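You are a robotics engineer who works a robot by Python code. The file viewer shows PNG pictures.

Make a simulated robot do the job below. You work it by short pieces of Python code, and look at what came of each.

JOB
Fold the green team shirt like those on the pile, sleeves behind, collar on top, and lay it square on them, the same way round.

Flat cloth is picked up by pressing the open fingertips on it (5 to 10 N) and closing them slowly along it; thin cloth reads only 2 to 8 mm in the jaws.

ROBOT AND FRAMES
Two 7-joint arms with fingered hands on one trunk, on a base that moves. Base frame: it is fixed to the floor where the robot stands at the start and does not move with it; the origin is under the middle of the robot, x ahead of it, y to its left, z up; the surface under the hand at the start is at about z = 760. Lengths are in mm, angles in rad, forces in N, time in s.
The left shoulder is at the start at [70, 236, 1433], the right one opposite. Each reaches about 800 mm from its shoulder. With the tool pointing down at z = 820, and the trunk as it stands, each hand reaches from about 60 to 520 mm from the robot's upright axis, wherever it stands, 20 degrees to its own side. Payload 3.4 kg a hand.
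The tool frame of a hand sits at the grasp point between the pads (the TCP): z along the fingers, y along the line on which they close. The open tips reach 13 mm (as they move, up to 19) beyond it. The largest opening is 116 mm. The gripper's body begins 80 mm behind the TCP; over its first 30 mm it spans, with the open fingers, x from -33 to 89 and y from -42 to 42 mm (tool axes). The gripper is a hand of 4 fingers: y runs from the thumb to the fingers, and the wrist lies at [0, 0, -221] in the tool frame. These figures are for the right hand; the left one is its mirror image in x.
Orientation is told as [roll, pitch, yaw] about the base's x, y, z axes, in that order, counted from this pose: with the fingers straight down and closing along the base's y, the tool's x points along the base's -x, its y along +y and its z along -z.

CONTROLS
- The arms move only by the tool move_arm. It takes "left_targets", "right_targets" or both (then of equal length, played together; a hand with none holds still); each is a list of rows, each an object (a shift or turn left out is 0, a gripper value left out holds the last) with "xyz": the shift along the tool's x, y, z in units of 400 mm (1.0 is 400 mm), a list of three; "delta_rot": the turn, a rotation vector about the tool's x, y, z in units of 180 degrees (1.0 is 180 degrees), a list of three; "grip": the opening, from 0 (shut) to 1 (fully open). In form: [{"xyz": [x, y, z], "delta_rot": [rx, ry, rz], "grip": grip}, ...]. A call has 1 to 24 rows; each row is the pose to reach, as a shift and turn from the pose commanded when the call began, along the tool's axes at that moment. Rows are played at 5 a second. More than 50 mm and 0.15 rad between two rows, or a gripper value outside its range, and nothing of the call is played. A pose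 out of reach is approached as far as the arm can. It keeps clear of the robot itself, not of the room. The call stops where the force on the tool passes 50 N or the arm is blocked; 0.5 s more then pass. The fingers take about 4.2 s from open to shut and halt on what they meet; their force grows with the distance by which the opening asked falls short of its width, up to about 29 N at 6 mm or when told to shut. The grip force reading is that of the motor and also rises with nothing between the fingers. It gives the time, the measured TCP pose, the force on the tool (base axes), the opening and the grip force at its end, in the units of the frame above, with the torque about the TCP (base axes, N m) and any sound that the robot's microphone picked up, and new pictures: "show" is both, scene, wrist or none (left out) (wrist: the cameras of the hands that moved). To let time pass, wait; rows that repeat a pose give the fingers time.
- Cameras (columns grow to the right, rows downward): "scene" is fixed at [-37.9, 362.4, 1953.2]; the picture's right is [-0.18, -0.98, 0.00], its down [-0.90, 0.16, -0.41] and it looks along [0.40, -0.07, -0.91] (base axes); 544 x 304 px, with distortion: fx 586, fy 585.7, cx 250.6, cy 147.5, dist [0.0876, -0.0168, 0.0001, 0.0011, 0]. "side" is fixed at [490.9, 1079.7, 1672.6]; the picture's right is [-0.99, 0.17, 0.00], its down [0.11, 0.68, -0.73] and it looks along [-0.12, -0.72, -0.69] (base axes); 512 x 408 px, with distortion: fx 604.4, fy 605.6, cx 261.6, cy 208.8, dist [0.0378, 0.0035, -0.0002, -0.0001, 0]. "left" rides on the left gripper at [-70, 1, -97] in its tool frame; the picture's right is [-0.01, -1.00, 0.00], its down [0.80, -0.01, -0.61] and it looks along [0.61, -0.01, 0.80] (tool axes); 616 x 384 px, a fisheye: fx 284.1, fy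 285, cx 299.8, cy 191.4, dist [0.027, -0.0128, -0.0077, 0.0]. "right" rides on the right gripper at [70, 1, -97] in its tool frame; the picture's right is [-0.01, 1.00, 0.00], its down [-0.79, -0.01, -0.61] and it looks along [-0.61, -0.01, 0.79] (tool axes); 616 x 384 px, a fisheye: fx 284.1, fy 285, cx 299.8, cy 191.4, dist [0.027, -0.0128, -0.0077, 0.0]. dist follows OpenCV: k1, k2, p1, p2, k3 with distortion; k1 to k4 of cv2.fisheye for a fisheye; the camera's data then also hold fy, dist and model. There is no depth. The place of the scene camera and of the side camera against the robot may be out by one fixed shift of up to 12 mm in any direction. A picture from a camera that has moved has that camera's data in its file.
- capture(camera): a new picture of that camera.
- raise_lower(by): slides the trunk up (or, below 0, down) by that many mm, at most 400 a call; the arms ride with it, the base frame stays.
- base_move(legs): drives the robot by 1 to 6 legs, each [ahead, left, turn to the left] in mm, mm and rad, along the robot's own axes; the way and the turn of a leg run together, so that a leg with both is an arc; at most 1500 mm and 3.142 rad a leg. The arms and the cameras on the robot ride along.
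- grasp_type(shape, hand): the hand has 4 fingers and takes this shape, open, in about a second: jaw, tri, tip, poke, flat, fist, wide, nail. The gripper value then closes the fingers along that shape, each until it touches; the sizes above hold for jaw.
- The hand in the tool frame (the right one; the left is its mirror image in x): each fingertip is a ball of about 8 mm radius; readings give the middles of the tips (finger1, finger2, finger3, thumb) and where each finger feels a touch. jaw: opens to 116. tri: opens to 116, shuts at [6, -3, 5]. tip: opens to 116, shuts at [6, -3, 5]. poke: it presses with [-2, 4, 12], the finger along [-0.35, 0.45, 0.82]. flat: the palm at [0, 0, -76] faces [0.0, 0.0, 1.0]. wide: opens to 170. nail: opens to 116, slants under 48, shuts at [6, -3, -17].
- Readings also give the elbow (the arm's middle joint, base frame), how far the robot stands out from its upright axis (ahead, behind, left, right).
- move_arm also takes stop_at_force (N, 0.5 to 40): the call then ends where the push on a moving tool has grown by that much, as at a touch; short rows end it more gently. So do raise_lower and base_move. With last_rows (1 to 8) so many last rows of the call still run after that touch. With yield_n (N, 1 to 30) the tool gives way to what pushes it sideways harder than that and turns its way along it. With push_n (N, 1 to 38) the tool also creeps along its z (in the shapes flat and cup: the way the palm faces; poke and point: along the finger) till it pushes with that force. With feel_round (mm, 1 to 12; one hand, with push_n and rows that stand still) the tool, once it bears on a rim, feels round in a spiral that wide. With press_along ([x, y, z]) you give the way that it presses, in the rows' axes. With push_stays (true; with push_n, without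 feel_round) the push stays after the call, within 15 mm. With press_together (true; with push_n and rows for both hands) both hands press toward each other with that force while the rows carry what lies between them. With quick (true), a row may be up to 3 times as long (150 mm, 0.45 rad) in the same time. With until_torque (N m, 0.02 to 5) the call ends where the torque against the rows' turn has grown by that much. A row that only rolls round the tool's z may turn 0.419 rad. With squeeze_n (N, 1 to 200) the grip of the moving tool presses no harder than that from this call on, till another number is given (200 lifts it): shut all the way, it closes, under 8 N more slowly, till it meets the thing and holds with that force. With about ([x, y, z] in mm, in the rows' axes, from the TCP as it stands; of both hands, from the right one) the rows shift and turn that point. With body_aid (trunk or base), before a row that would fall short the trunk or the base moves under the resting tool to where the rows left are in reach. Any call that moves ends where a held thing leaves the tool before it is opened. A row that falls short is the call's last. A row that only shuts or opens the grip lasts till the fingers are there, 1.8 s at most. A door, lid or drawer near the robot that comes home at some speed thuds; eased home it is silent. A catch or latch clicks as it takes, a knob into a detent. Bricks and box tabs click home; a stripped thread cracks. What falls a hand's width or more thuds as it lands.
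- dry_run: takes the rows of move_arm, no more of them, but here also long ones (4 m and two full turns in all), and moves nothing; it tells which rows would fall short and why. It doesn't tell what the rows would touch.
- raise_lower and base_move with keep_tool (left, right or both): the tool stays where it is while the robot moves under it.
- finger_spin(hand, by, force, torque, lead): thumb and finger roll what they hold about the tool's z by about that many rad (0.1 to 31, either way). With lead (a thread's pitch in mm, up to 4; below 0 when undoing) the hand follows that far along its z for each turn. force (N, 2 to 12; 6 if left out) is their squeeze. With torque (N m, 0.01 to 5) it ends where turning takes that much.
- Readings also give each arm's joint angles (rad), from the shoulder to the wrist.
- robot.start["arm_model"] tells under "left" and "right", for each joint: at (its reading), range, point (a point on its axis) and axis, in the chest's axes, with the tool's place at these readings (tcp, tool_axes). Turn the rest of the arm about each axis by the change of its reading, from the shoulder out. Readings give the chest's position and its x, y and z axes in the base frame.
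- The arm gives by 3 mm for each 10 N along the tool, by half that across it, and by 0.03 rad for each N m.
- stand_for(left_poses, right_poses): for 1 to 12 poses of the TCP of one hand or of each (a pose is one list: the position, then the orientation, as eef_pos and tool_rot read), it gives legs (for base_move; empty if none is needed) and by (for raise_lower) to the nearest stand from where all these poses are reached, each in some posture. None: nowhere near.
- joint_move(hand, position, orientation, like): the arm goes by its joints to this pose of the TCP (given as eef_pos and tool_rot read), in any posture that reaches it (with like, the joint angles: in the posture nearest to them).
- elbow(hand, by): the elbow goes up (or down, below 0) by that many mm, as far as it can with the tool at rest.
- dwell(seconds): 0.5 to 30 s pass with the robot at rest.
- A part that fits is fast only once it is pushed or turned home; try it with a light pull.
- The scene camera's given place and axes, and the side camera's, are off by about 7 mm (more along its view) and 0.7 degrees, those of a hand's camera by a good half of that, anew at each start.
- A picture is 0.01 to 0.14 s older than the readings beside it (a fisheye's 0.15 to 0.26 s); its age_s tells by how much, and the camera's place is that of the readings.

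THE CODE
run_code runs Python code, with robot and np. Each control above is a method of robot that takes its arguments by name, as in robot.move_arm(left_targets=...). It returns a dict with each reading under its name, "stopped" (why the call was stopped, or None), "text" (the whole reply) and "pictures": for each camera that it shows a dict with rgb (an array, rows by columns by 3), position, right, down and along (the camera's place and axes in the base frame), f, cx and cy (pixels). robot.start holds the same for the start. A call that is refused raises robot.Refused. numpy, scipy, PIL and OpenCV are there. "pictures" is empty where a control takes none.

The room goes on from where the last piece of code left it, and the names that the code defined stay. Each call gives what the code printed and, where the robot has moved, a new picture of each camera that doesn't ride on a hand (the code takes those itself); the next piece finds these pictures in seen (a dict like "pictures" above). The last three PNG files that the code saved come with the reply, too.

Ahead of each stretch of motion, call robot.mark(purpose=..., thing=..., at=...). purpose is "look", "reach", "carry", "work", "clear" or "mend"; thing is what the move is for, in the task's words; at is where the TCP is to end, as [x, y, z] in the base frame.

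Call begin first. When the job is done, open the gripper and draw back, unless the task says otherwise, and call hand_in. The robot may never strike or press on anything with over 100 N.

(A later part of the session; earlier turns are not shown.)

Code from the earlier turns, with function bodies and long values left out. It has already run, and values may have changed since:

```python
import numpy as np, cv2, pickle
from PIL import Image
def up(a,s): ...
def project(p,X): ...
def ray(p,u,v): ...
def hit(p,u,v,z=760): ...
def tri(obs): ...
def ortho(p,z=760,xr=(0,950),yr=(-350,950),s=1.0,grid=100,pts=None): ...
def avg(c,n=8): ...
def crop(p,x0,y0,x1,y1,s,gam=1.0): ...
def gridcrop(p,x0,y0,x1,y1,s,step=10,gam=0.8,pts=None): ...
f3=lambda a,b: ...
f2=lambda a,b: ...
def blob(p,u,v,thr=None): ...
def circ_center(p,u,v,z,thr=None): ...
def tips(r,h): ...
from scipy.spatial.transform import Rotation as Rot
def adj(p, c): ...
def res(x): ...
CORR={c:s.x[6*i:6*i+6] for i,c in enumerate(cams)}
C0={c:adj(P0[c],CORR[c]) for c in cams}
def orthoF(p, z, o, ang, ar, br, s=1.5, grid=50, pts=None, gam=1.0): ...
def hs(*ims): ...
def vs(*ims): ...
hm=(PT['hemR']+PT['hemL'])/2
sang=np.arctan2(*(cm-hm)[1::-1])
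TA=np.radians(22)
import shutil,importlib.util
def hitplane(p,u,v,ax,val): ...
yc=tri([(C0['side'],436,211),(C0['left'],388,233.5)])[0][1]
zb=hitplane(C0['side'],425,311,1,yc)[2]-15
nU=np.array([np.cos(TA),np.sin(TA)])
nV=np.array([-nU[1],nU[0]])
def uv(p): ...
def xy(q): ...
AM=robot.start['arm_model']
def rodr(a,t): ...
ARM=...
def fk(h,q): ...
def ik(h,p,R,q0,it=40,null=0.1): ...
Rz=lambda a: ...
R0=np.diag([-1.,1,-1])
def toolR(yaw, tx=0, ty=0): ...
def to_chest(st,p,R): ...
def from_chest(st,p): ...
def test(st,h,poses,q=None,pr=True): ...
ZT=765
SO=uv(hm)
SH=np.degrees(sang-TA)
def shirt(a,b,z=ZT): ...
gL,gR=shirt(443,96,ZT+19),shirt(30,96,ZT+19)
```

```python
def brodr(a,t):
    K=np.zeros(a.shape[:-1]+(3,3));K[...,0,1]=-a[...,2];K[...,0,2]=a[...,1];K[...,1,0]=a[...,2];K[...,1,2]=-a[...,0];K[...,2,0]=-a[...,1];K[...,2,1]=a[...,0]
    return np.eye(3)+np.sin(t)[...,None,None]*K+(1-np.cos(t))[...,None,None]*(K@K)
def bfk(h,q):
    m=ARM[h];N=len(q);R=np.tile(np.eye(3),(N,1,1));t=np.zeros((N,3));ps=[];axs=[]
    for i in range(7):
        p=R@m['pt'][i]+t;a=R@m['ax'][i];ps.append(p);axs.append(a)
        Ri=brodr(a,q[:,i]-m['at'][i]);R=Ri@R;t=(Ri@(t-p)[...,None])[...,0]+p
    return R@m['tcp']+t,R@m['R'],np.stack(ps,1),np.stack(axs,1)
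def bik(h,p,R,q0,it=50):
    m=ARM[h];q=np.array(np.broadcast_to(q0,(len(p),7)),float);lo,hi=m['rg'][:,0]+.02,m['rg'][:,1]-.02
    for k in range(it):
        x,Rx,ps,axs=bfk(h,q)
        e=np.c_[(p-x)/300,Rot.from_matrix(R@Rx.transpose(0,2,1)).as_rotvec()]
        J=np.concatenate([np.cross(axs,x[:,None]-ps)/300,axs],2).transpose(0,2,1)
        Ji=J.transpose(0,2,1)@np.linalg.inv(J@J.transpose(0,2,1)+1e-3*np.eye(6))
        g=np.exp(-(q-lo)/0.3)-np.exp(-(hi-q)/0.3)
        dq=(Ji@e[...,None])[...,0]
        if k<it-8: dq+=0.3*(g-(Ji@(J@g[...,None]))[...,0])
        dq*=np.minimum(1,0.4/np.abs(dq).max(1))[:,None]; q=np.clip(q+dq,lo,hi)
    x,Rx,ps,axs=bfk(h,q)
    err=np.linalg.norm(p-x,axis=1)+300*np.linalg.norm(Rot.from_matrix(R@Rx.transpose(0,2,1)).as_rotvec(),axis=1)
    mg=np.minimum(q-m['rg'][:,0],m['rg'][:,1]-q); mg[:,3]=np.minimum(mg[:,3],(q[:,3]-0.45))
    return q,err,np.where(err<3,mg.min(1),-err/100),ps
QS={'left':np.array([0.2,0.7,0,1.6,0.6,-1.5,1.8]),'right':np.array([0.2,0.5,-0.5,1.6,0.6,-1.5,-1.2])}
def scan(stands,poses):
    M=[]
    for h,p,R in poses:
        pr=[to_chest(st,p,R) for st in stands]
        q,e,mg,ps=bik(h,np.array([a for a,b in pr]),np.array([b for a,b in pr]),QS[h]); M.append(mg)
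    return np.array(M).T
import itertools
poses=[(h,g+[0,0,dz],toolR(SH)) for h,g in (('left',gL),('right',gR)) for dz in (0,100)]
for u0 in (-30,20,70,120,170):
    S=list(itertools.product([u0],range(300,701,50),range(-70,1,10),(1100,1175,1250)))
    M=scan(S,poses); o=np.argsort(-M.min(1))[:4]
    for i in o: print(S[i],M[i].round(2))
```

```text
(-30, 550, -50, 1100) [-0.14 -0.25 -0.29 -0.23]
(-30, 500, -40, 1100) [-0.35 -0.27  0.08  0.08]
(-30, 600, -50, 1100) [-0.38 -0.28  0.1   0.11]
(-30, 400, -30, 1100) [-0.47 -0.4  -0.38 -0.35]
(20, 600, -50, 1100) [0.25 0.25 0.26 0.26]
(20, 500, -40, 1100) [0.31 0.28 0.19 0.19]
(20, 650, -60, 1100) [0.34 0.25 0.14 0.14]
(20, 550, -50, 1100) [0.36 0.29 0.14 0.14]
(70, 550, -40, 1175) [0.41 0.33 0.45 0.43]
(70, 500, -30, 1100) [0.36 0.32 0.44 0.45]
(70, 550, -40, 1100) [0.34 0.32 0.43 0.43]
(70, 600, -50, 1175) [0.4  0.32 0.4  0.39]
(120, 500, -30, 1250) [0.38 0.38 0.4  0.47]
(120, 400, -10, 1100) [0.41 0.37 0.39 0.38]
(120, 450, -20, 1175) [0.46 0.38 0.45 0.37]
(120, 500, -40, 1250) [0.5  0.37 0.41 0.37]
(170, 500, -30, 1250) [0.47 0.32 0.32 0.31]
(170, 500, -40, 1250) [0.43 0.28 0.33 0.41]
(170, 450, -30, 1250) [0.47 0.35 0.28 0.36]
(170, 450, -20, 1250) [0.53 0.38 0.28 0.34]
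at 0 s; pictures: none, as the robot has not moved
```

```python
from scipy.spatial.transform import Slerp
from scipy.interpolate import CubicSpline,PchipInterpolator
LAST=dict(robot.start)
QT=Rz(-TA)   # base -> table axes
def upd(r):
    global LAST
    for k,v in r.items():
        if k not in('pictures',): LAST[k]=v
    return r
def pose(h,r=None):
    r=r or LAST
    return QT@np.array(r[h+'_eef_pos']),QT@Rot.from_euler('xyz',r[h+'_tool_rot']).as_matrix()@R0
def stand(r=None):
    r=r or LAST;x,y,t=r['robot x, y, heading'];p=uv([x,y]);return (p[0],p[1],np.degrees(t-TA),r['chest position'][2])
def torows(h,path,ref=None):
    p0,Rr=ref or pose(h);rows=[]
    for p,R,g in path:
        d={'xyz':list(map(float,Rr.T@(np.array(p)-p0)/400)),'delta_rot':list(map(float,Rot.from_matrix(Rr.T@R).as_rotvec()/np.pi))}
        if g is not None: d['grip']=float(np.clip(g,0,1))
        rows.append(d)
    return rows
def ease(n,k=0.3):
    t=(np.arange(n)+.5)/n; v=np.minimum(1,np.minimum(t,1-t)/k+0.15); return np.cumsum(v)/v.sum()
def path(h,ways,n,g=None,k=0.3,ts=None):
    # smooth path from the present pose through ways [(p,R),...]; g: end opening in mm
    W=[pose(h)]+list(ways);Pp=np.array([w[0] for w in W],float)
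    if ts is None:
        ts=np.r_[0,np.cumsum([np.linalg.norm(W[i+1][0]-W[i][0])+150*Rot.from_matrix(W[i][1].T@W[i+1][1]).magnitude()+1e-3 for i in range(len(W)-1)])]
    ts=np.array(ts,float)/ts[-1]
    s=np.clip(ease(n,k),0,1);f=PchipInterpolator(ts,Pp);sl=Slerp(ts,Rot.from_matrix([w[1] for w in W]))
    g0=LAST[h+'_gripper_width']
    return [(f(t),sl(t).as_matrix(),None if g is None else (g0+(g-g0)*(i+1)/n)/116) for i,t in enumerate(s)]
def report(r):
    print('t',r.get('t'),'stopped',r['stopped'],'stand',np.round(stand(),1))
    for h in('left','right'):
        p,R=pose(h);e=Rot.from_matrix(R@R0).as_euler('xyz',degrees=True)
        print(' ',h,p.round(1),'rpy',e.round(1),'F',(QT@np.array(LAST[h+'_wrist_force'])).round(1),'w',LAST[h+'_gripper_width'],'gf',LAST[h+'_finger_force'],'elb',uv(LAST[h+'_elbow']).round(),'q',np.round(LAST[h+'_joint angles'],2))
def move(L=None,R=None,dry=False,refs={},**kw):
    a={}
    if L is not None:a['left_targets']=torows('left',L,refs.get('left'))
    if R is not None:a['right_targets']=torows('right',R,refs.get('right'))
    if dry:
        r=robot.dry_run(**a);print(r['text']);return r
    r=upd(robot.move_arm(**a,**kw));report(r);return r
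def mark(purpose,thing,p): robot.mark(purpose=purpose,thing=thing,at=[float(v) for v in xy(p)])
def cam(c,n=4): return adj(avg(c,n),CORR[c])
def carry(st0,st1,p,R):
    # where a pose at stand st0 lies when the robot stands at st1
    a,b=to_chest(st0,p,R);return from_chest(st1,a),Rz(np.radians(st1[2]))@b
gL,gR=shirt(437,98,ZT+19),shirt(31,98,ZT+19)
ST1=(150,390,-12,1215)
for h,g in (('left',gL),('right',gR)): test(ST1,h,[(g+[0,0,dz],toolR(SH)) for dz in (110,0,170)],q=QS[h])
tl=carry(ST1,stand(),gL+[0,0,110],toolR(SH));tr=carry(ST1,stand(),gR+[0,0,110],toolR(SH));print(tl[0],tr[0])
L=path('left',[tl],12,g=60);R_=path('right',[tr],12,g=60)
move(L,R_,dry=True)
print(scan([(0,300,0,1433),(30,300,0,1433),(30,300,0,1380),(60,300,0,1380)],[(h,np.array([u,300+s*203,z]),toolR(90,t)) for h,s in(('left',1),('right',-1)) for u,z,t in[(380,1165,15),(572,975,20),(395,785,45)]]).round(2))
```

```text
left [744. 461. 894.] err 0 0.00 q [ 0.83  0.3  -0.58  1.24  0.64 -1.85  2.29] margin 0.16 j6 elbow [ 495.  625. 1055.] sw 504
  left [744. 461. 784.] err 0 0.00 q [ 0.76  0.25 -0.66  0.98  0.6  -1.55  2.22] margin 0.46 j6 elbow [ 481.  612. 1037.] sw 536
  left [744. 461. 954.] err 0 0.00 q [ 1.05  0.45 -0.83  1.29  0.96 -1.86  2.44] margin 0.15 j6 elbow [ 519.  654. 1105.] sw 495
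  right [339. 429. 894.] err 0 0.00 q [ 0.88 -0.03 -1.61  2.07  0.95 -1.87  0.16] margin 0.14 j6 elbow [ 388.  137. 1042.] sw 345
  right [339. 429. 784.] err 0 0.00 q [ 0.83  0.01 -1.84  1.86  0.79 -1.57  0.1 ] margin 0.41 j2 elbow [ 372.  127. 1025.] sw 391
  right [339. 429. 954.] err 0 0.00 q [ 1.47 -0.11 -1.67  2.12  1.44 -1.55  0.38] margin 0.29 j2 elbow [ 448.  144. 1187.] sw 332
[ 593.059  -31.667 1112.3  ] [ 188.943    7.394 1112.3  ]
every row is in reach
left fingertips at the last pose, as now bent (base frame): [[560.0, 261.0, 1108.0], [524.0, 250.0, 1108.0], [561.0, 123.0, 1108.0], [597.0, 134.0, 1108.0]]
right fingertips at the last pose, as now bent (base frame): [[134.0, 135.0, 1107.0], [171.0, 145.0, 1108.0], [208.0, 19.0, 1107.0], [172.0, 8.0, 1107.0]]
[[-0.74  0.06  0.21  0.08  0.7   0.67]
 [-0.61  0.06  0.24 -0.32  0.76  0.74]
 [-2.19  0.06  0.13 -0.47  0.78  1.  ]
 [-1.97  0.06  0.14 -1.23  0.76  0.96]]
at 0 s; pictures: scene, side
```

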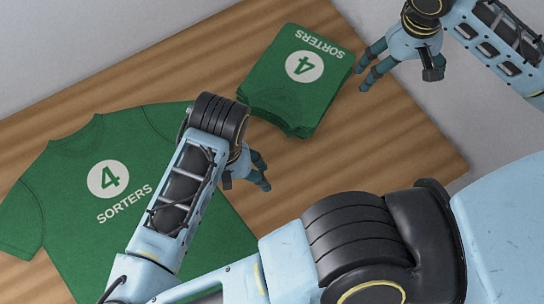

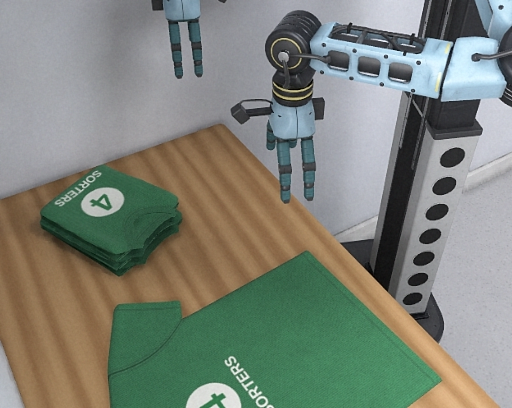

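```python
QS['left']=np.array([0.2,0.5,-0.5,1.6,0.6,-1.5,-0.3])
test(ST1,'left',[(gL+[0,0,dz],toolR(SH-180)) for dz in (110,0,170)],q=QS['left'])
for st in [(0,300,0,1433),(40,300,0,1433)]:
    print(st)
    for h,s in(('left',1),('right',-1)):
        test(st,h,[(np.array([u,300+s*203,z]),toolR(-90*s,-s*t)) for u,z,t in[(380,1165,35),(572,975,35),(395,785,45)]],q=QS[h])
print('lift, before the turn')
for st in [(150,390,-12,1433)]:
    for h,g,y in (('left',gL,SH-180),('right',gR,SH)): test(st,h,[(g+[0,0,dz],toolR(y)) for dz in (218,300,380)],q=QS[h])
```

```text
left [744. 461. 894.] err 0 0.00 q [ 1.    0.46 -0.95  1.24  0.98 -1.7  -0.71] margin 0.31 j6 elbow [ 513.  658. 1093.] sw 504
  left [744. 461. 784.] err 0 0.00 q [ 0.94  0.39 -1.1   0.98  0.99 -1.4  -0.78] margin 0.60 j6 elbow [ 504.  637. 1071.] sw 536
  left [744. 461. 954.] err 0 0.00 q [ 1.3   0.57 -1.28  1.3   1.32 -1.65 -0.6 ] margin 0.36 j6 elbow [ 531.  679. 1159.] sw 495
(0, 300, 0, 1433)
  left [ 380  503 1165] err 66 0.18 q [-0.2   0.7  -0.29  2.48  0.22 -1.65  0.74] margin 0.03 j4 elbow [  59.  706. 1218.] sw 242
  left [572 503 975] err 0 0.00 q [ 0.29  0.41 -0.57  1.49  0.17 -1.    0.58] margin 0.81 j2 elbow [ 171.  631. 1194.] sw 464
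  left [395 503 785] err 0 0.00 q [-0.25  0.08 -0.24  1.12 -1.08 -0.18  1.26] margin 0.48 j2 elbow [  34.  551. 1162.] sw 520
  right [ 380   97 1165] err 71 0.18 q [ 0.36  1.24 -0.82  2.48  0.46 -1.46 -1.87] margin 0.03 j4 elbow [ 131. -188. 1338.] sw 242
  right [572  97 975] err 0 0.00 q [ 0.65  0.68 -1.18  1.49  0.36 -0.9  -2.12] margin 0.88 j7 elbow [ 223.  -86. 1257.] sw 463
  right [395  97 785] err 0 0.00 q [ 0.07  0.48 -1.11  1.12 -0.9  -0.59 -1.22] margin 0.88 j2 elbow [ 105.  -39. 1180.] sw 519
(40, 300, 0, 1433)
  left [ 380  503 1165] err 147 0.38 q [-0.54  0.77 -0.17  2.48  0.14 -1.6   0.78] margin 0.03 j4 elbow [  38.  724. 1248.] sw 242
  left [572 503 975] err 0 0.00 q [ 0.15  0.46 -0.55  1.66  0.13 -1.03  0.63] margin 0.85 j4 elbow [ 177.  646. 1189.] sw 432
  left [395 503 785] err 0 0.00 q [-0.38  0.04 -0.16  1.2  -1.28 -0.14  1.37] margin 0.44 j2 elbow [  39.  542. 1169.] sw 509
  right [ 380   97 1165] err 162 0.39 q [ 0.15  1.5  -0.72  2.48  0.4  -1.39 -1.7 ] margin 0.03 j4 elbow [ 142. -207. 1399.] sw 242
  right [572  97 975] err 0 0.00 q [ 0.5   0.74 -1.08  1.66  0.27 -0.96 -2.1 ] margin 0.85 j4 elbow [ 231. -101. 1246.] sw 432
  right [395  97 785] err 0 0.00 q [-0.06  0.5  -1.05  1.21 -0.99 -0.62 -1.2 ] margin 0.91 j2 elbow [ 115.  -46. 1181.] sw 508
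lift, before the turn
  left [ 744.  461. 1002.] err 0 0.00 q [ 0.83  0.31 -0.84  0.98  0.77 -1.49 -0.85] margin 0.52 j6 elbow [ 491.  625. 1268.] sw 536
  left [ 744.  461. 1084.] err 0 0.00 q [ 1.    0.47 -1.02  1.19  1.01 -1.61 -0.71] margin 0.40 j6 elbow [ 511.  658. 1309.] sw 510
  left [ 744.  461. 1164.] err 0 0.00 q [ 1.27  0.57 -1.25  1.29  1.29 -1.65 -0.61] margin 0.36 j6 elbow [ 530.  678. 1371.] sw 496
  right [ 339.  429. 1002.] err 0 0.00 q [ 0.05  0.   -1.29  1.86  0.05 -1.87 -0.56] margin 0.13 j6 elbow [ 201.  165. 1160.] sw 391
  right [ 339.  429. 1084.] err 0 0.00 q [ 0.6  -0.   -1.53  2.03  0.66 -1.97 -0.04] margin 0.04 j6 elbow [ 333.  140. 1208.] sw 354
  right [ 339.  429. 1164.] err 0 0.00 q [ 1.4  -0.1  -1.67  2.12  1.39 -1.59  0.37] margin 0.30 j2 elbow [ 445.  143. 1385.] sw 333
at 0 s; pictures: none, as the robot has not moved
```

```python
tl=carry(ST1,stand(),gL+[0,0,110],toolR(SH-180));tr=carry(ST1,stand(),gR+[0,0,110],toolR(SH))
L=path('left',[tl],24,g=60,k=0.15);R_=path('right',[tr],24,g=60,k=0.15)
d=move(L,R_,dry=True)
if 'every row is in reach' in d['text']:
    mark('reach','the green shirt, both ends of its left fold line',gL)
    r=move(L,R_)
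    print(r['left_fingertips'],r['right_fingertips'])
    r=upd(robot.raise_lower(by=1215-stand()[3]));report(r);print(r['stands out'])
    A={c:cam(c) for c in ('left','right')}
    vs(crop(A['left'],0,0,616,384,2),crop(A['right'],0,0,616,384,2,0.7)).save('a.png')
```

```text
every row is in reach
left fingertips at the last pose, as now bent (base frame): [[561.0, 123.0, 1108.0], [597.0, 134.0, 1108.0], [560.0, 261.0, 1108.0], [524.0, 250.0, 1108.0]]
right fingertips at the last pose, as now bent (base frame): [[134.0, 135.0, 1107.0], [171.0, 145.0, 1108.0], [208.0, 19.0, 1107.0], [172.0, 8.0, 1107.0]]
t 3.1 stopped stopped in row 10 (right hand): the arm was blocked (forearm on something outside); the commanded pose is now the measured one stand [  -4.5    1.1  -22.  1433.5]
  left [ 462.3  129.3 1069.5] rpy [  0.3  -0.1 -68.4] F [0.7 0.1 0.4] w 39.5 gf 15.3 elb [ 286.  372. 1273.] q [ 0.18  0.95 -0.43  2.07  0.94 -1.69  1.41]
  right [ 350.2  -99.  1095.2] rpy [  0.4  -0.3 -17.4] F [ 0.4 -0.1  0. ] w 87.4 gf 2.9 elb [ 128. -288. 1209.] q [ 0.55  0.02 -0.97  1.75  0.51 -2.   -0.53]
[[-18.2, 24.3, 6.2], [18.8, 24.1, 4.5], [19.3, -23.5, 5.4], [-19.7, -34.2, 5.2]] [[19.7, 48.7, 6.4], [-19.3, 49.2, 5.2], [-19.8, -48.8, 5.8], [18.7, -50.2, 5.6]]
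t 4.8 stopped the arm was blocked (right forearm on something outside, right, 1.19 m up); the commanded pose is now the measured one stand [  -4.4    1.7  -22.  1420.6]
  left [ 465.1  130.7 1053.9] rpy [  0.1   0.  -68.3] F [ 0.3 -0.3  0.5] w 90.8 gf 0.0 elb [ 284.  375. 1261.] q [ 0.17  0.96 -0.42  2.07  0.94 -1.68  1.41]
  right [ 353.2  -97.6 1080.5] rpy [  0.3  -0.2 -17.3] F [ 0.3 -0.4  0.3] w 93.9 gf 0.1 elb [ 129. -286. 1196.] q [ 0.55  0.02 -0.97  1.75  0.51 -2.   -0.52]
[460.0, 260.0, 540.0, 300.0]
at 5 s; hardest press of base, trunk or arm so far: 47 N; pictures: scene, side, a.png
```

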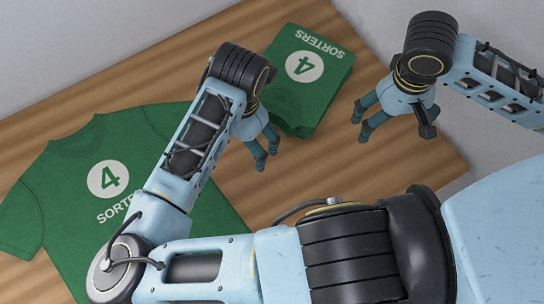

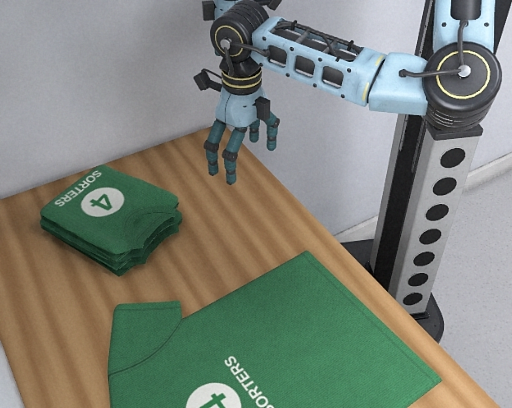

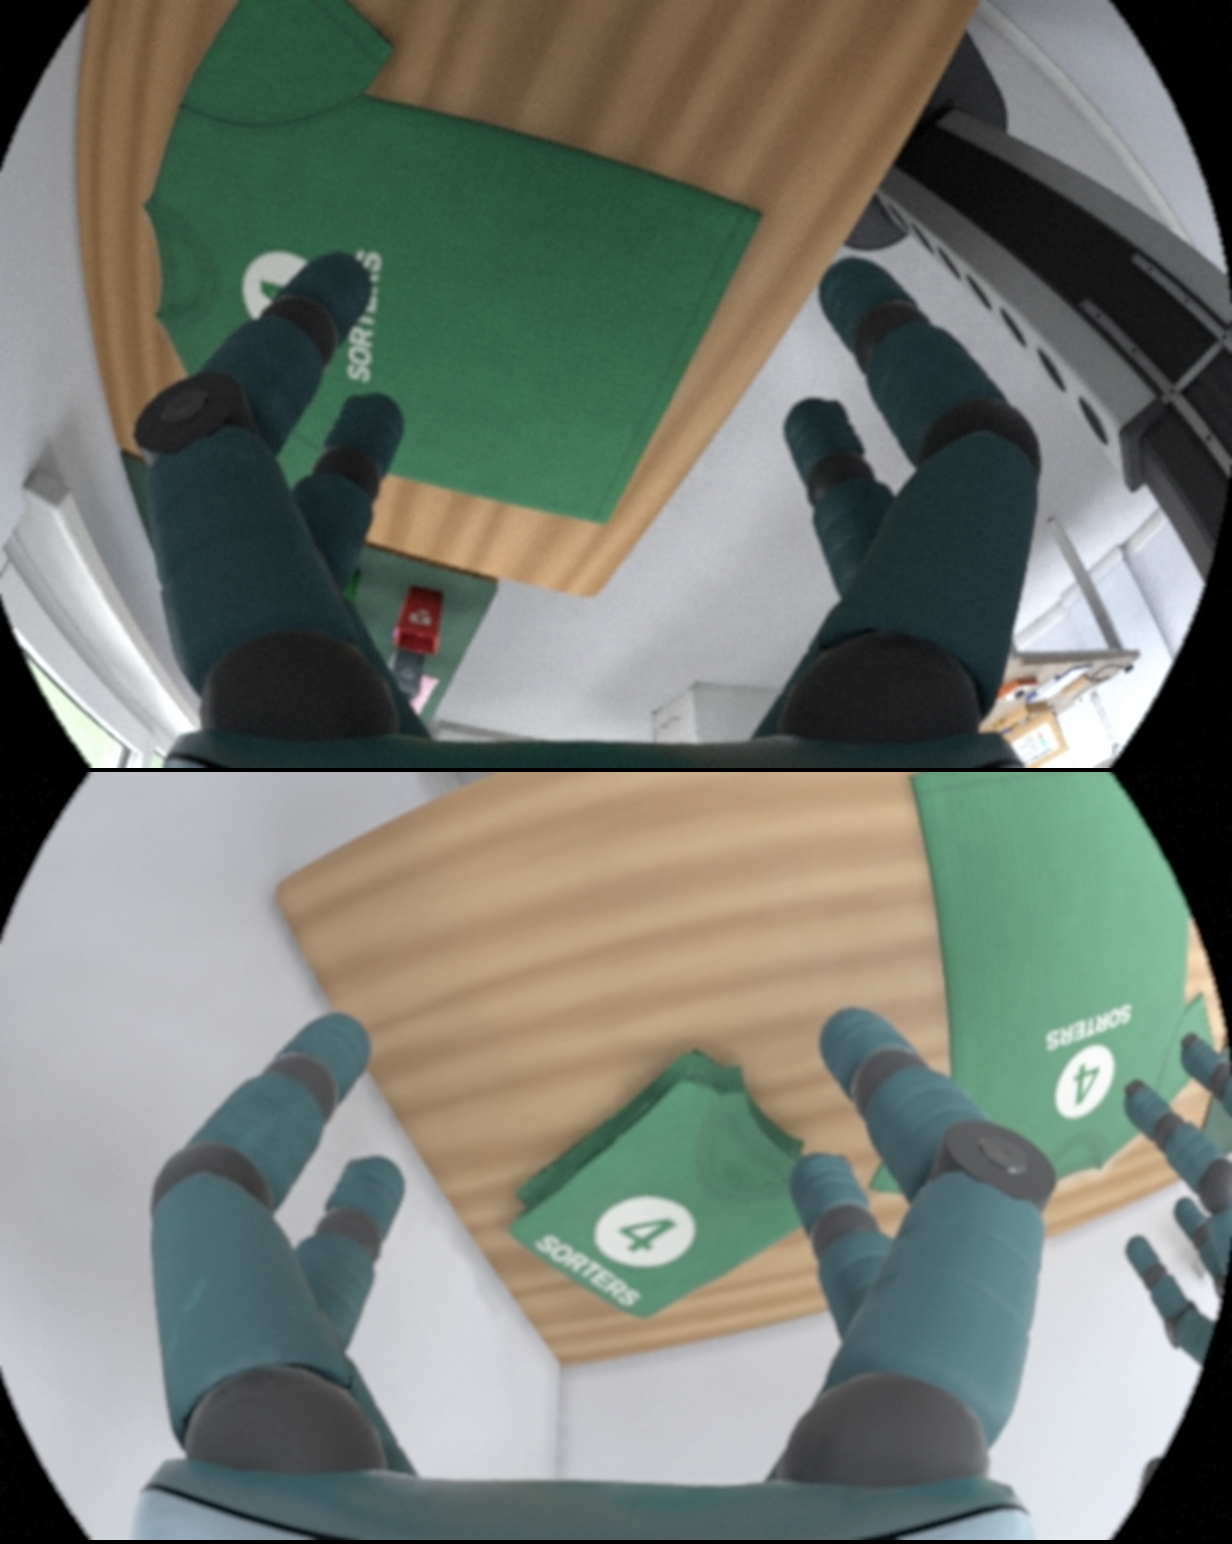

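```python
def leg(st0,u,v,h):
    th=np.radians(h-st0[2]);D=Rz(-np.radians(st0[2])-th/2)[:2,:2]@np.array([u-st0[0],v-st0[1]])
    D=D/(np.sinc(th/2/np.pi));return [float(D[0]),float(D[1]),float(th)]
lg=leg(stand(),-5,390,-12);print(lg)
mark('mend','the right arm, away from the wall and toward the shirt',carry(stand(),(-5,390,-12,stand()[3]),*pose('right'))[0])
r=upd(robot.base_move(legs=[lg]));report(r);print(r['stands out'])
```

```text
[-114.26062682751233, 371.6585277851334, 0.17453292519943295]
t 7.3 stopped None stand [  -1.5  385.1  -11.6 1420.7]
  left [ 432.9  597.7 1054.2] rpy [  0.1  -0.1 -58.1] F [ 1.2 -0.  -0.1] w 90.8 gf 0.1 elb [ 213.  805. 1261.] q [ 0.17  0.96 -0.43  2.07  0.94 -1.68  1.41]
  right [ 363.3  353.3 1079.8] rpy [ 0.2 -0.2 -7.1] F [ 0.2 -0.2  0.2] w 93.9 gf 0.1 elb [ 177.  128. 1196.] q [ 0.55  0.02 -0.98  1.74  0.51 -2.   -0.52]
[460.0, 260.0, 540.0, 300.0]
at 7 s; hardest press of base, trunk or arm so far: 47 N; pictures: scene, side
```

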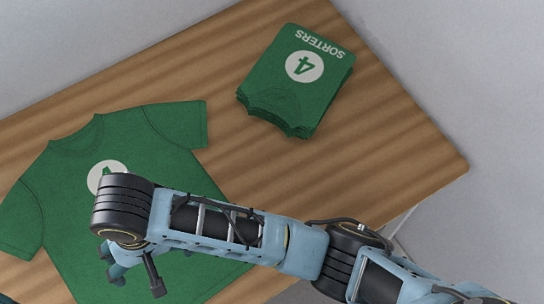

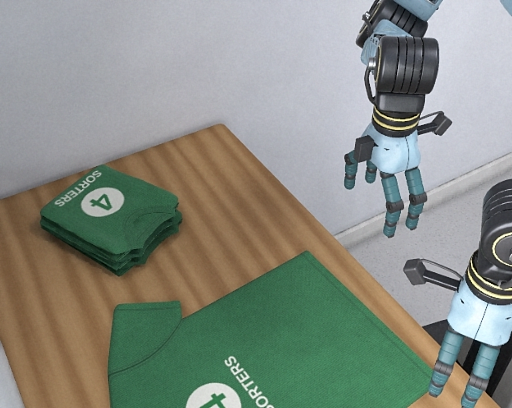

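```python
ST1=(150,385,-11.6,1215)
tl=carry(ST1,stand(),gL+[0,0,110],toolR(SH-180));tr=carry(ST1,stand(),gR+[0,0,110],toolR(SH))
L=path('left',[tl],17,g=60,k=0.15);R_=path('right',[tr],17,g=60,k=0.15)
L=[(p,R,60/116) for p,R,g in L];R_=[(p,R,60/116) for p,R,g in R_]
d=move(L,R_,dry=True)
if 'every row is in reach' in d['text']:
    mark('reach','the green shirt, both ends of its left fold line',gL)
    r=move(L,R_)
    print(r['left_fingertips'],r['right_fingertips'])
    if not r['stopped']:
        r=upd(robot.raise_lower(by=1215-stand()[3]));report(r);print(r['stands out'])
    A={c:cam(c) for c in ('left','right')}
    vs(crop(A['left'],0,0,616,384,2),crop(A['right'],0,0,616,384,2,0.7)).save('a.png')
```

```text
every row is in reach
left fingertips at the last pose, as now bent (base frame): [[384.0, 590.0, 1095.0], [418.0, 607.0, 1095.0], [370.0, 704.0, 1096.0], [336.0, 687.0, 1097.0]]
right fingertips at the last pose, as now bent (base frame): [[-28.0, 506.0, 1095.0], [6.0, 523.0, 1095.0], [54.0, 426.0, 1095.0], [20.0, 409.0, 1095.0]]
t 12.2 stopped None stand [  -1.5  384.7  -11.6 1420.9]
  left [ 592.2  459.2 1100.1] rpy [  -0.2    0.  -175.4] F [0.5 0.1 0.1] w 59.7 gf 0.0 elb [ 357.  655. 1300.] q [ 1.02  0.46 -0.95  1.23  0.98 -1.7  -0.7 ]
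  right [ 187.6  427.5 1100.1] rpy [ 0.2 -0.2  4.4] F [ 0.2 -0.7 -0.1] w 60.0 gf 0.0 elb [ 254.  132. 1279.] q [ 1.03 -0.04 -1.68  2.08  1.05 -1.76  0.24]
[[-18.8, 37.7, 4.1], [18.4, 38.0, 3.8], [18.0, -37.6, 3.9], [-19.2, -37.3, 4.4]] [[19.5, 38.0, 5.7], [-19.0, 38.4, 5.4], [-19.2, -38.3, 5.1], [19.2, -38.7, 5.1]]
t 15.3 stopped None stand [  -1.5  384.7  -11.6 1215.2]
  left [591.3 459.  894.8] rpy [  -0.2    0.  -175.4] F [ 0.2 -0.1  0.4] w 59.7 gf 0.1 elb [ 358.  656. 1095.] q [ 1.02  0.46 -0.96  1.24  0.99 -1.7  -0.7 ]
  right [186.7 427.2 894.6] rpy [ 0.2 -0.2  4.4] F [-0.1  0.   0.6] w 60.0 gf 0.1 elb [ 255.  132. 1074.] q [ 1.03 -0.04 -1.68  2.08  1.05 -1.76  0.24]
[610.0, 260.0, 420.0, 290.0]
at 15 s; hardest press of base, trunk or arm so far: 47 N; pictures: scene, side, a.png
```

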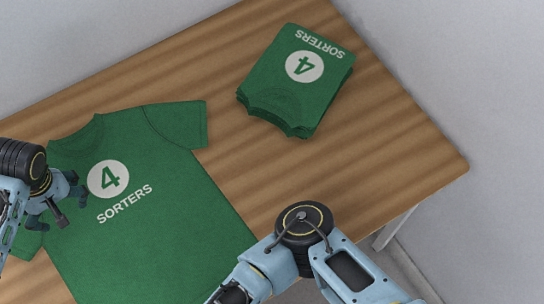

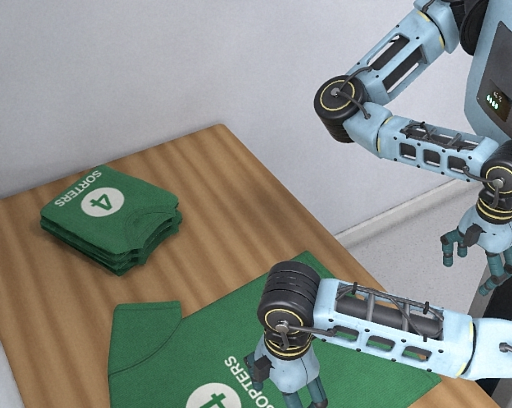

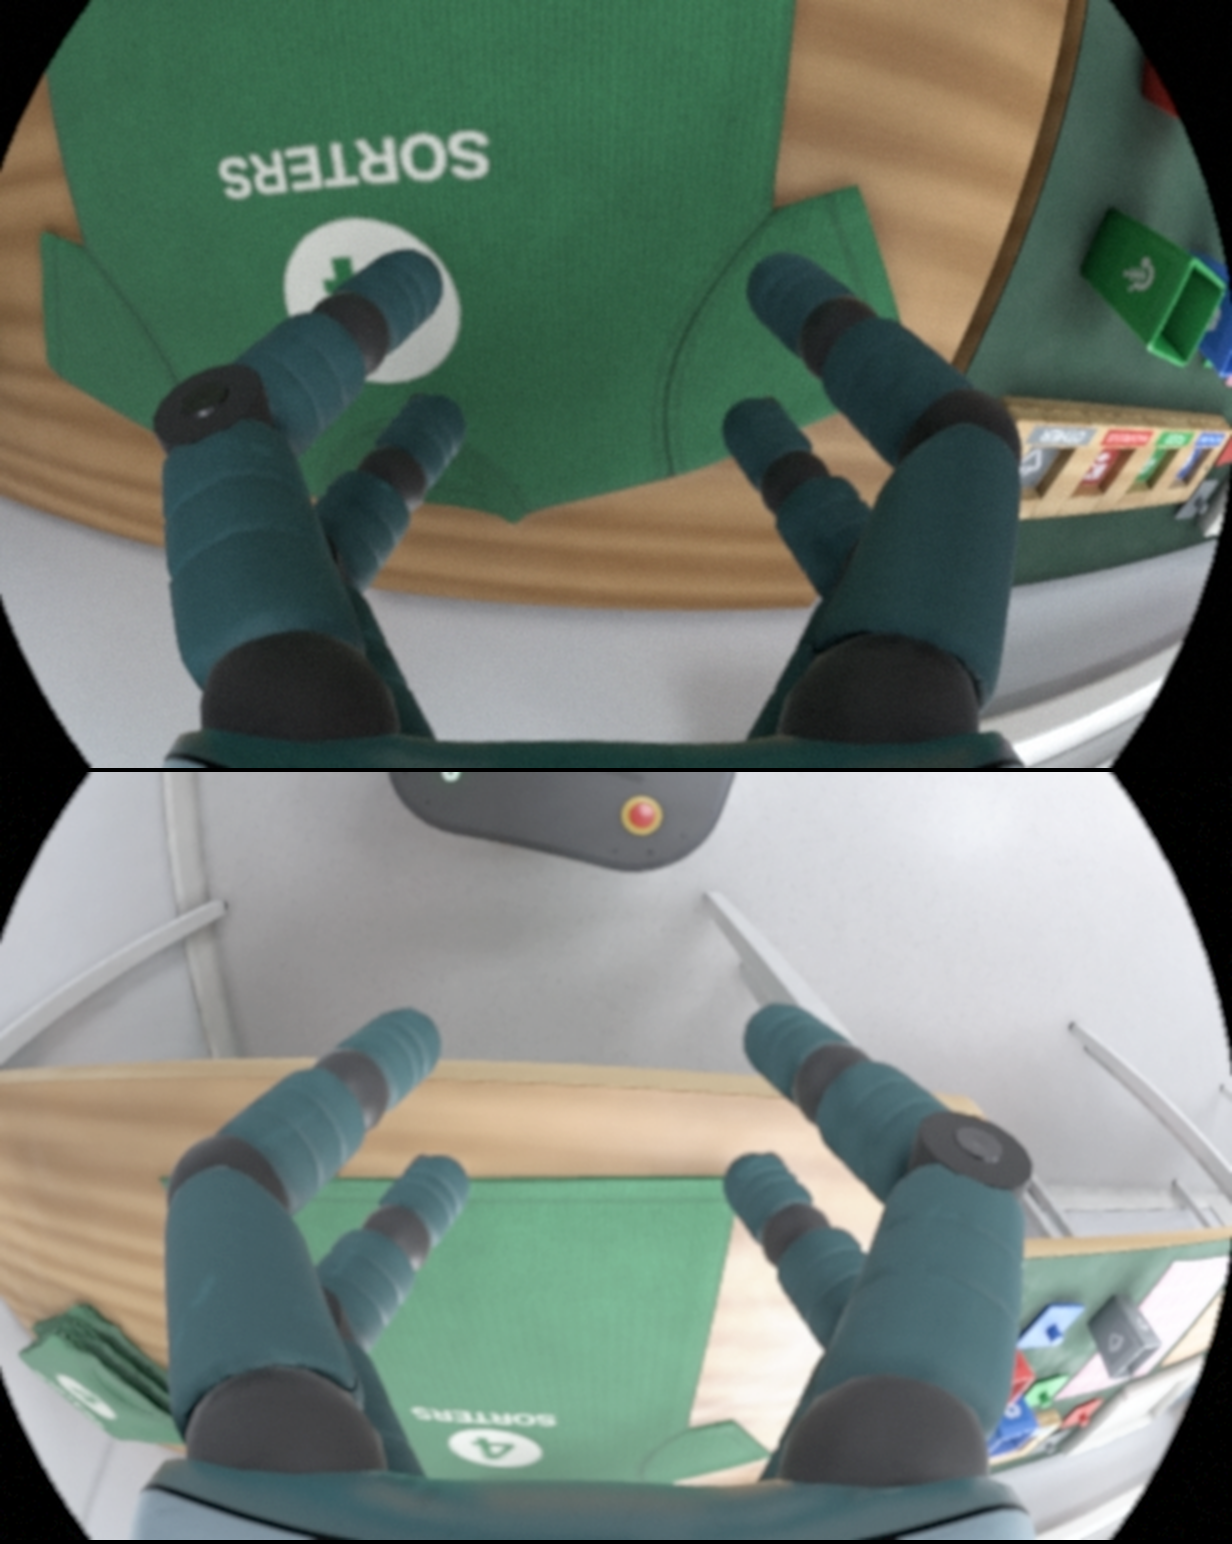

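```python
g2=lambda a,b:f2(a,b-772)
A1=A
print('legs',uv(hit(A['right'],*g2(710,893),0)),uv(hit(A['right'],*g2(226,905),0)),uv(hit(A['right'],*g2(1072,1026),0)))
for q in [(392,775),(410,812),(450,832),(540,850),(625,870),(670,865),(710,830),(733,778)]:
    p=uv(hit(A['right'],*g2(*q),275)); print(p.round(), (Rz(-np.radians(stand()[2]))@(p-[stand()[0],stand()[1],0])).round())
o=hm
hs(*[orthoF(A[c],765,o,sang,(-80,560),(-300,330),s=1.25) for c in ['left','right']]).save('a.png')
gridcrop(A['right'],0,0,616,200,2,step=50).save('b.png')
```

```text
legs [293.759 624.703   0.   ] [ 305.263 -292.087    0.   ] [ 421.2   1564.933    0.   ]
[105. 173. 275.] [ 146. -186.  275.]
[154. 195. 275.] [ 190. -155.  275.]
[182. 246. 275.] [ 207. -100.  275.]
[205. 357. 275.] [208.  14. 275.]
[225. 461. 275.] [207. 120. 275.]
[214. 515. 275.] [185. 171. 275.]
[165. 559. 275.] [128. 204. 275.]
[ 96. 580. 275.] [ 56. 211. 275.]
at 15 s; hardest press of base, trunk or arm so far: 47 N; pictures: a.png, b.png
```

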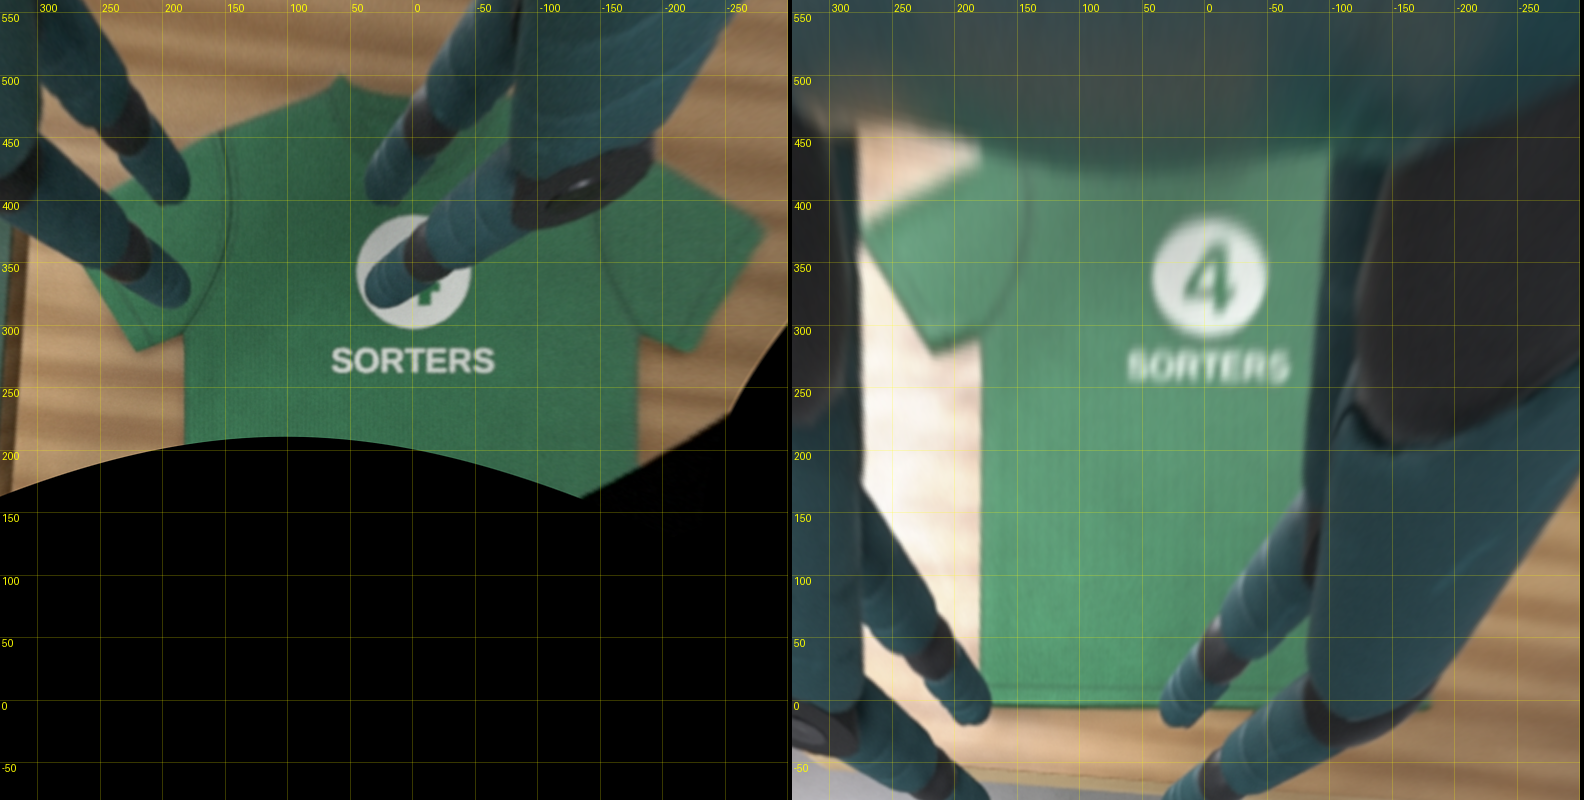

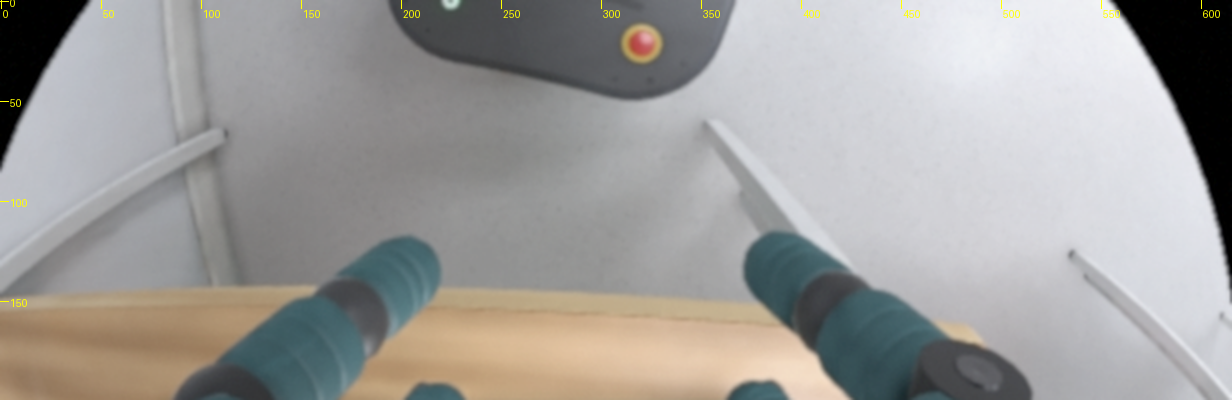

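```python
lg=leg(stand(),150,368,-11.6);print(lg)
mark('reach','the green shirt, both ends of its left fold line',gL)
r=upd(robot.base_move(legs=[lg]));report(r)
if not r['stopped']:
    pl=shirt(438,99,ZT+13+14);pr=shirt(29,98,ZT+13+14)
    L=path('left',[(pl,toolR(SH-180))],6);R_=path('right',[(pr,toolR(SH))],6)
    d=move(L,R_,dry=True)
    if 'every row is in reach' in d['text']:
        r=move(L,R_)
        A={c:cam(c) for c in ('left','right')}
        vs(crop(A['left'],0,0,616,384,2),crop(A['right'],0,0,616,384,2)).save('a.png')
```

```text
[151.76982274297103, 14.093182501775605, -0.00048575779258972434]
t 17.6 stopped None stand [ 152.4  371.6  -11.7 1215.1]
  left [743.3 440.7 894.6] rpy [  -0.2    0.1 -175.5] F [0.4 0.1 0.4] w 59.7 gf 0.0 elb [ 510.  637. 1095.] q [ 1.02  0.46 -0.96  1.24  0.99 -1.7  -0.7 ]
  right [338.6 409.6 894.2] rpy [ 0.2 -0.2  4.3] F [-0.1  0.2  0.3] w 60.0 gf 0.0 elb [ 407.  115. 1073.] q [ 1.03 -0.04 -1.68  2.08  1.05 -1.76  0.24]
every row is in reach
left fingertips at the last pose, as now bent (base frame): [[518.0, 665.0, 788.0], [552.0, 682.0, 788.0], [519.0, 750.0, 788.0], [485.0, 733.0, 788.0]]
right fingertips at the last pose, as now bent (base frame): [[119.0, 550.0, 787.0], [153.0, 567.0, 787.0], [187.0, 499.0, 787.0], [153.0, 482.0, 787.0]]
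t 20.1 stopped None stand [ 152.4  371.6  -11.7 1215.1]
  left [745.5 461.3 791.6] rpy [  -0.2    0.  -175.5] F [-0.  -0.1  0.6] w 60.0 gf 0.0 elb [ 495.  629. 1066.] q [ 0.9   0.42 -1.    1.03  0.92 -1.46 -0.82]
  right [337.9 429.3 792. ] rpy [ 0.2 -0.2  4.3] F [ 0.3 -0.4  0.3] w 60.0 gf 0.0 elb [ 385.  129. 1043.] q [ 0.91 -0.08 -1.88  1.82  0.87 -1.53  0.17]
at 20 s; hardest press of base, trunk or arm so far: 47 N; pictures: scene, side, a.png
```

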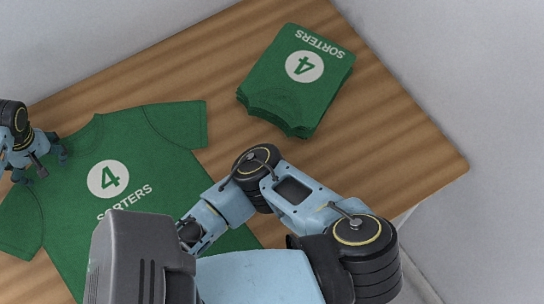

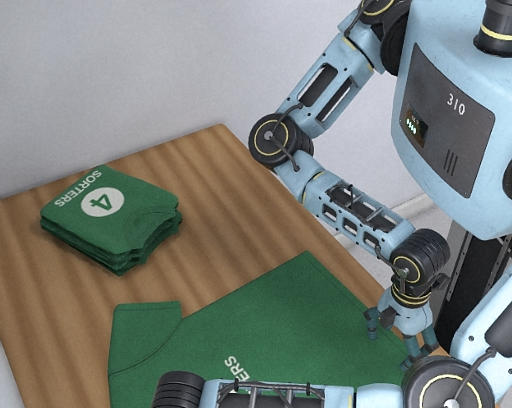

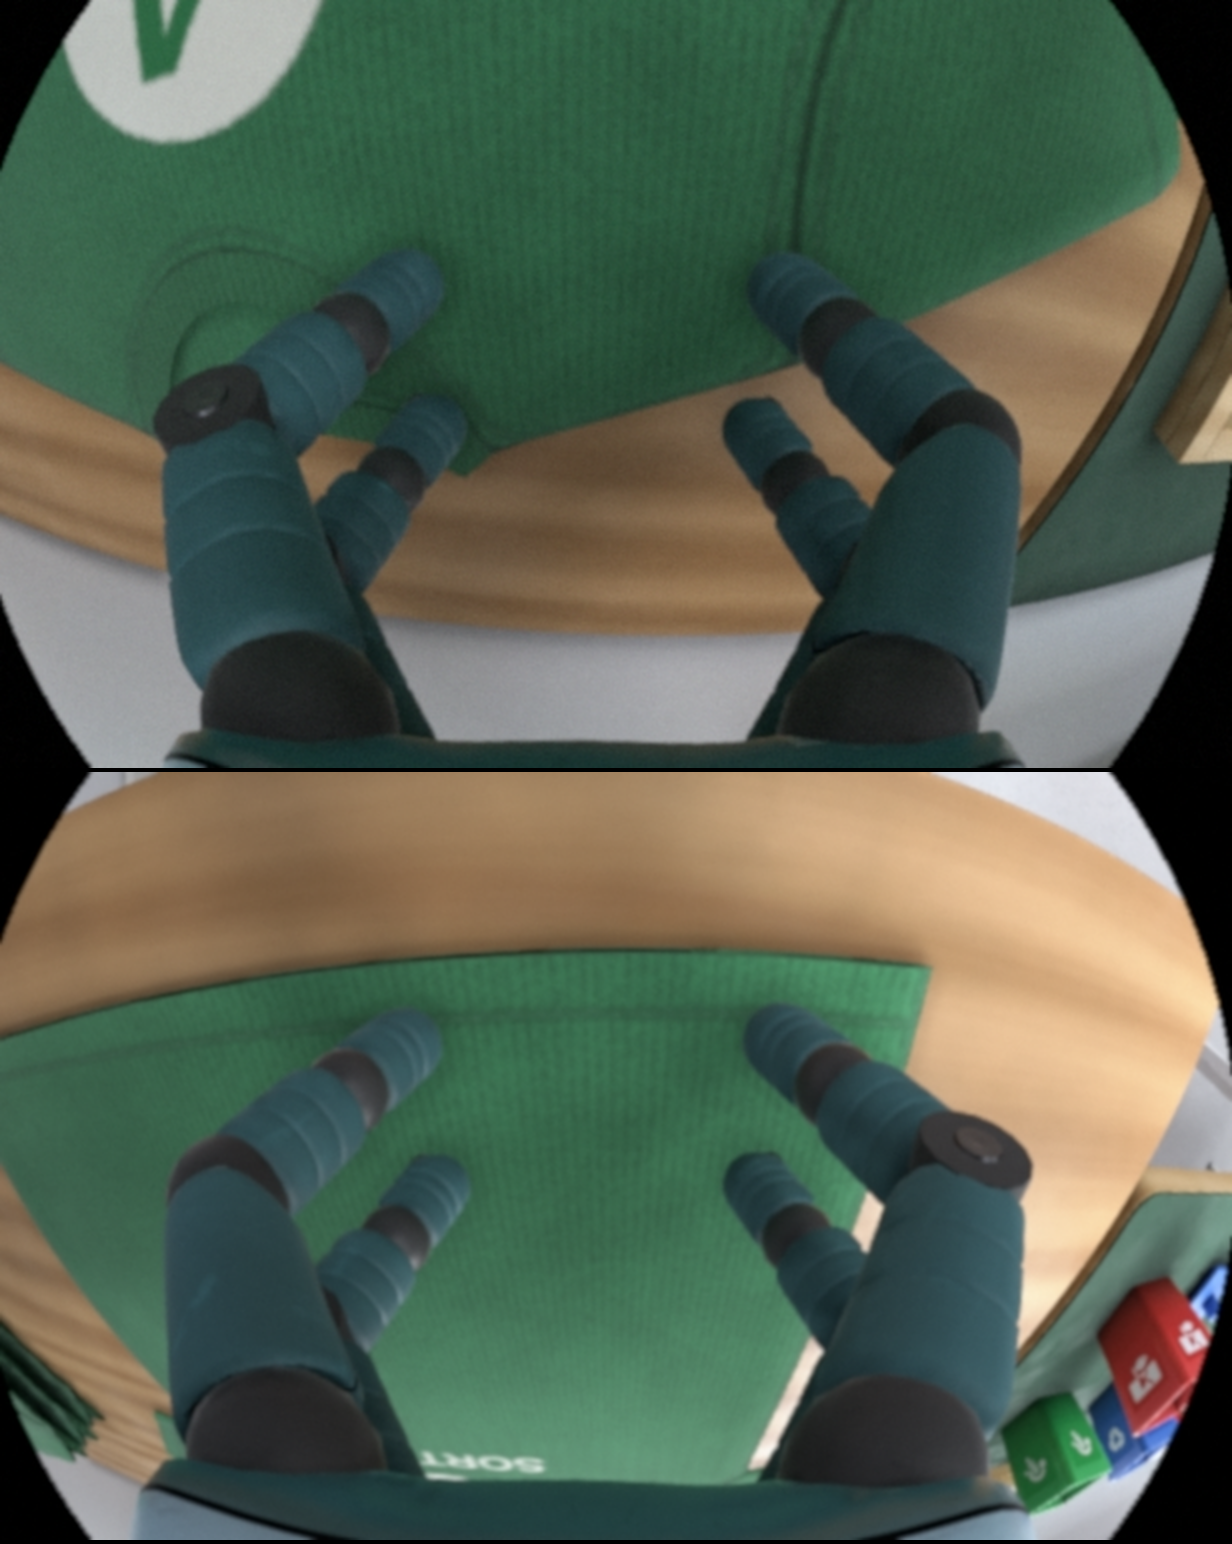

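```python
def tipsB(h): return tips(LAST,h)
hs(orthoF(A['left'],765,hm,sang,(340,540),(-20,220),s=3,grid=20,pts=tipsB('left')),orthoF(A['right'],765,hm,sang,(-60,140),(-20,220),s=3,grid=20,pts=tipsB('right'))).save('a.png')
Image.fromarray(crop(A['right'],250,60,500,140,6)).save('b.png')
for n,q,q1 in [('collar',(464,477),(515,523))]:
    X,e=tri([(A['left'],*f2(*q)),(A1['left'],*f2(*q1))]);print(n,X,e)
```

```text
collar [585.951 697.167 770.516] [0.9966910594581159, 0.996691059457984]
at 20 s; hardest press of base, trunk or arm so far: 47 N; pictures: a.png, b.png
```

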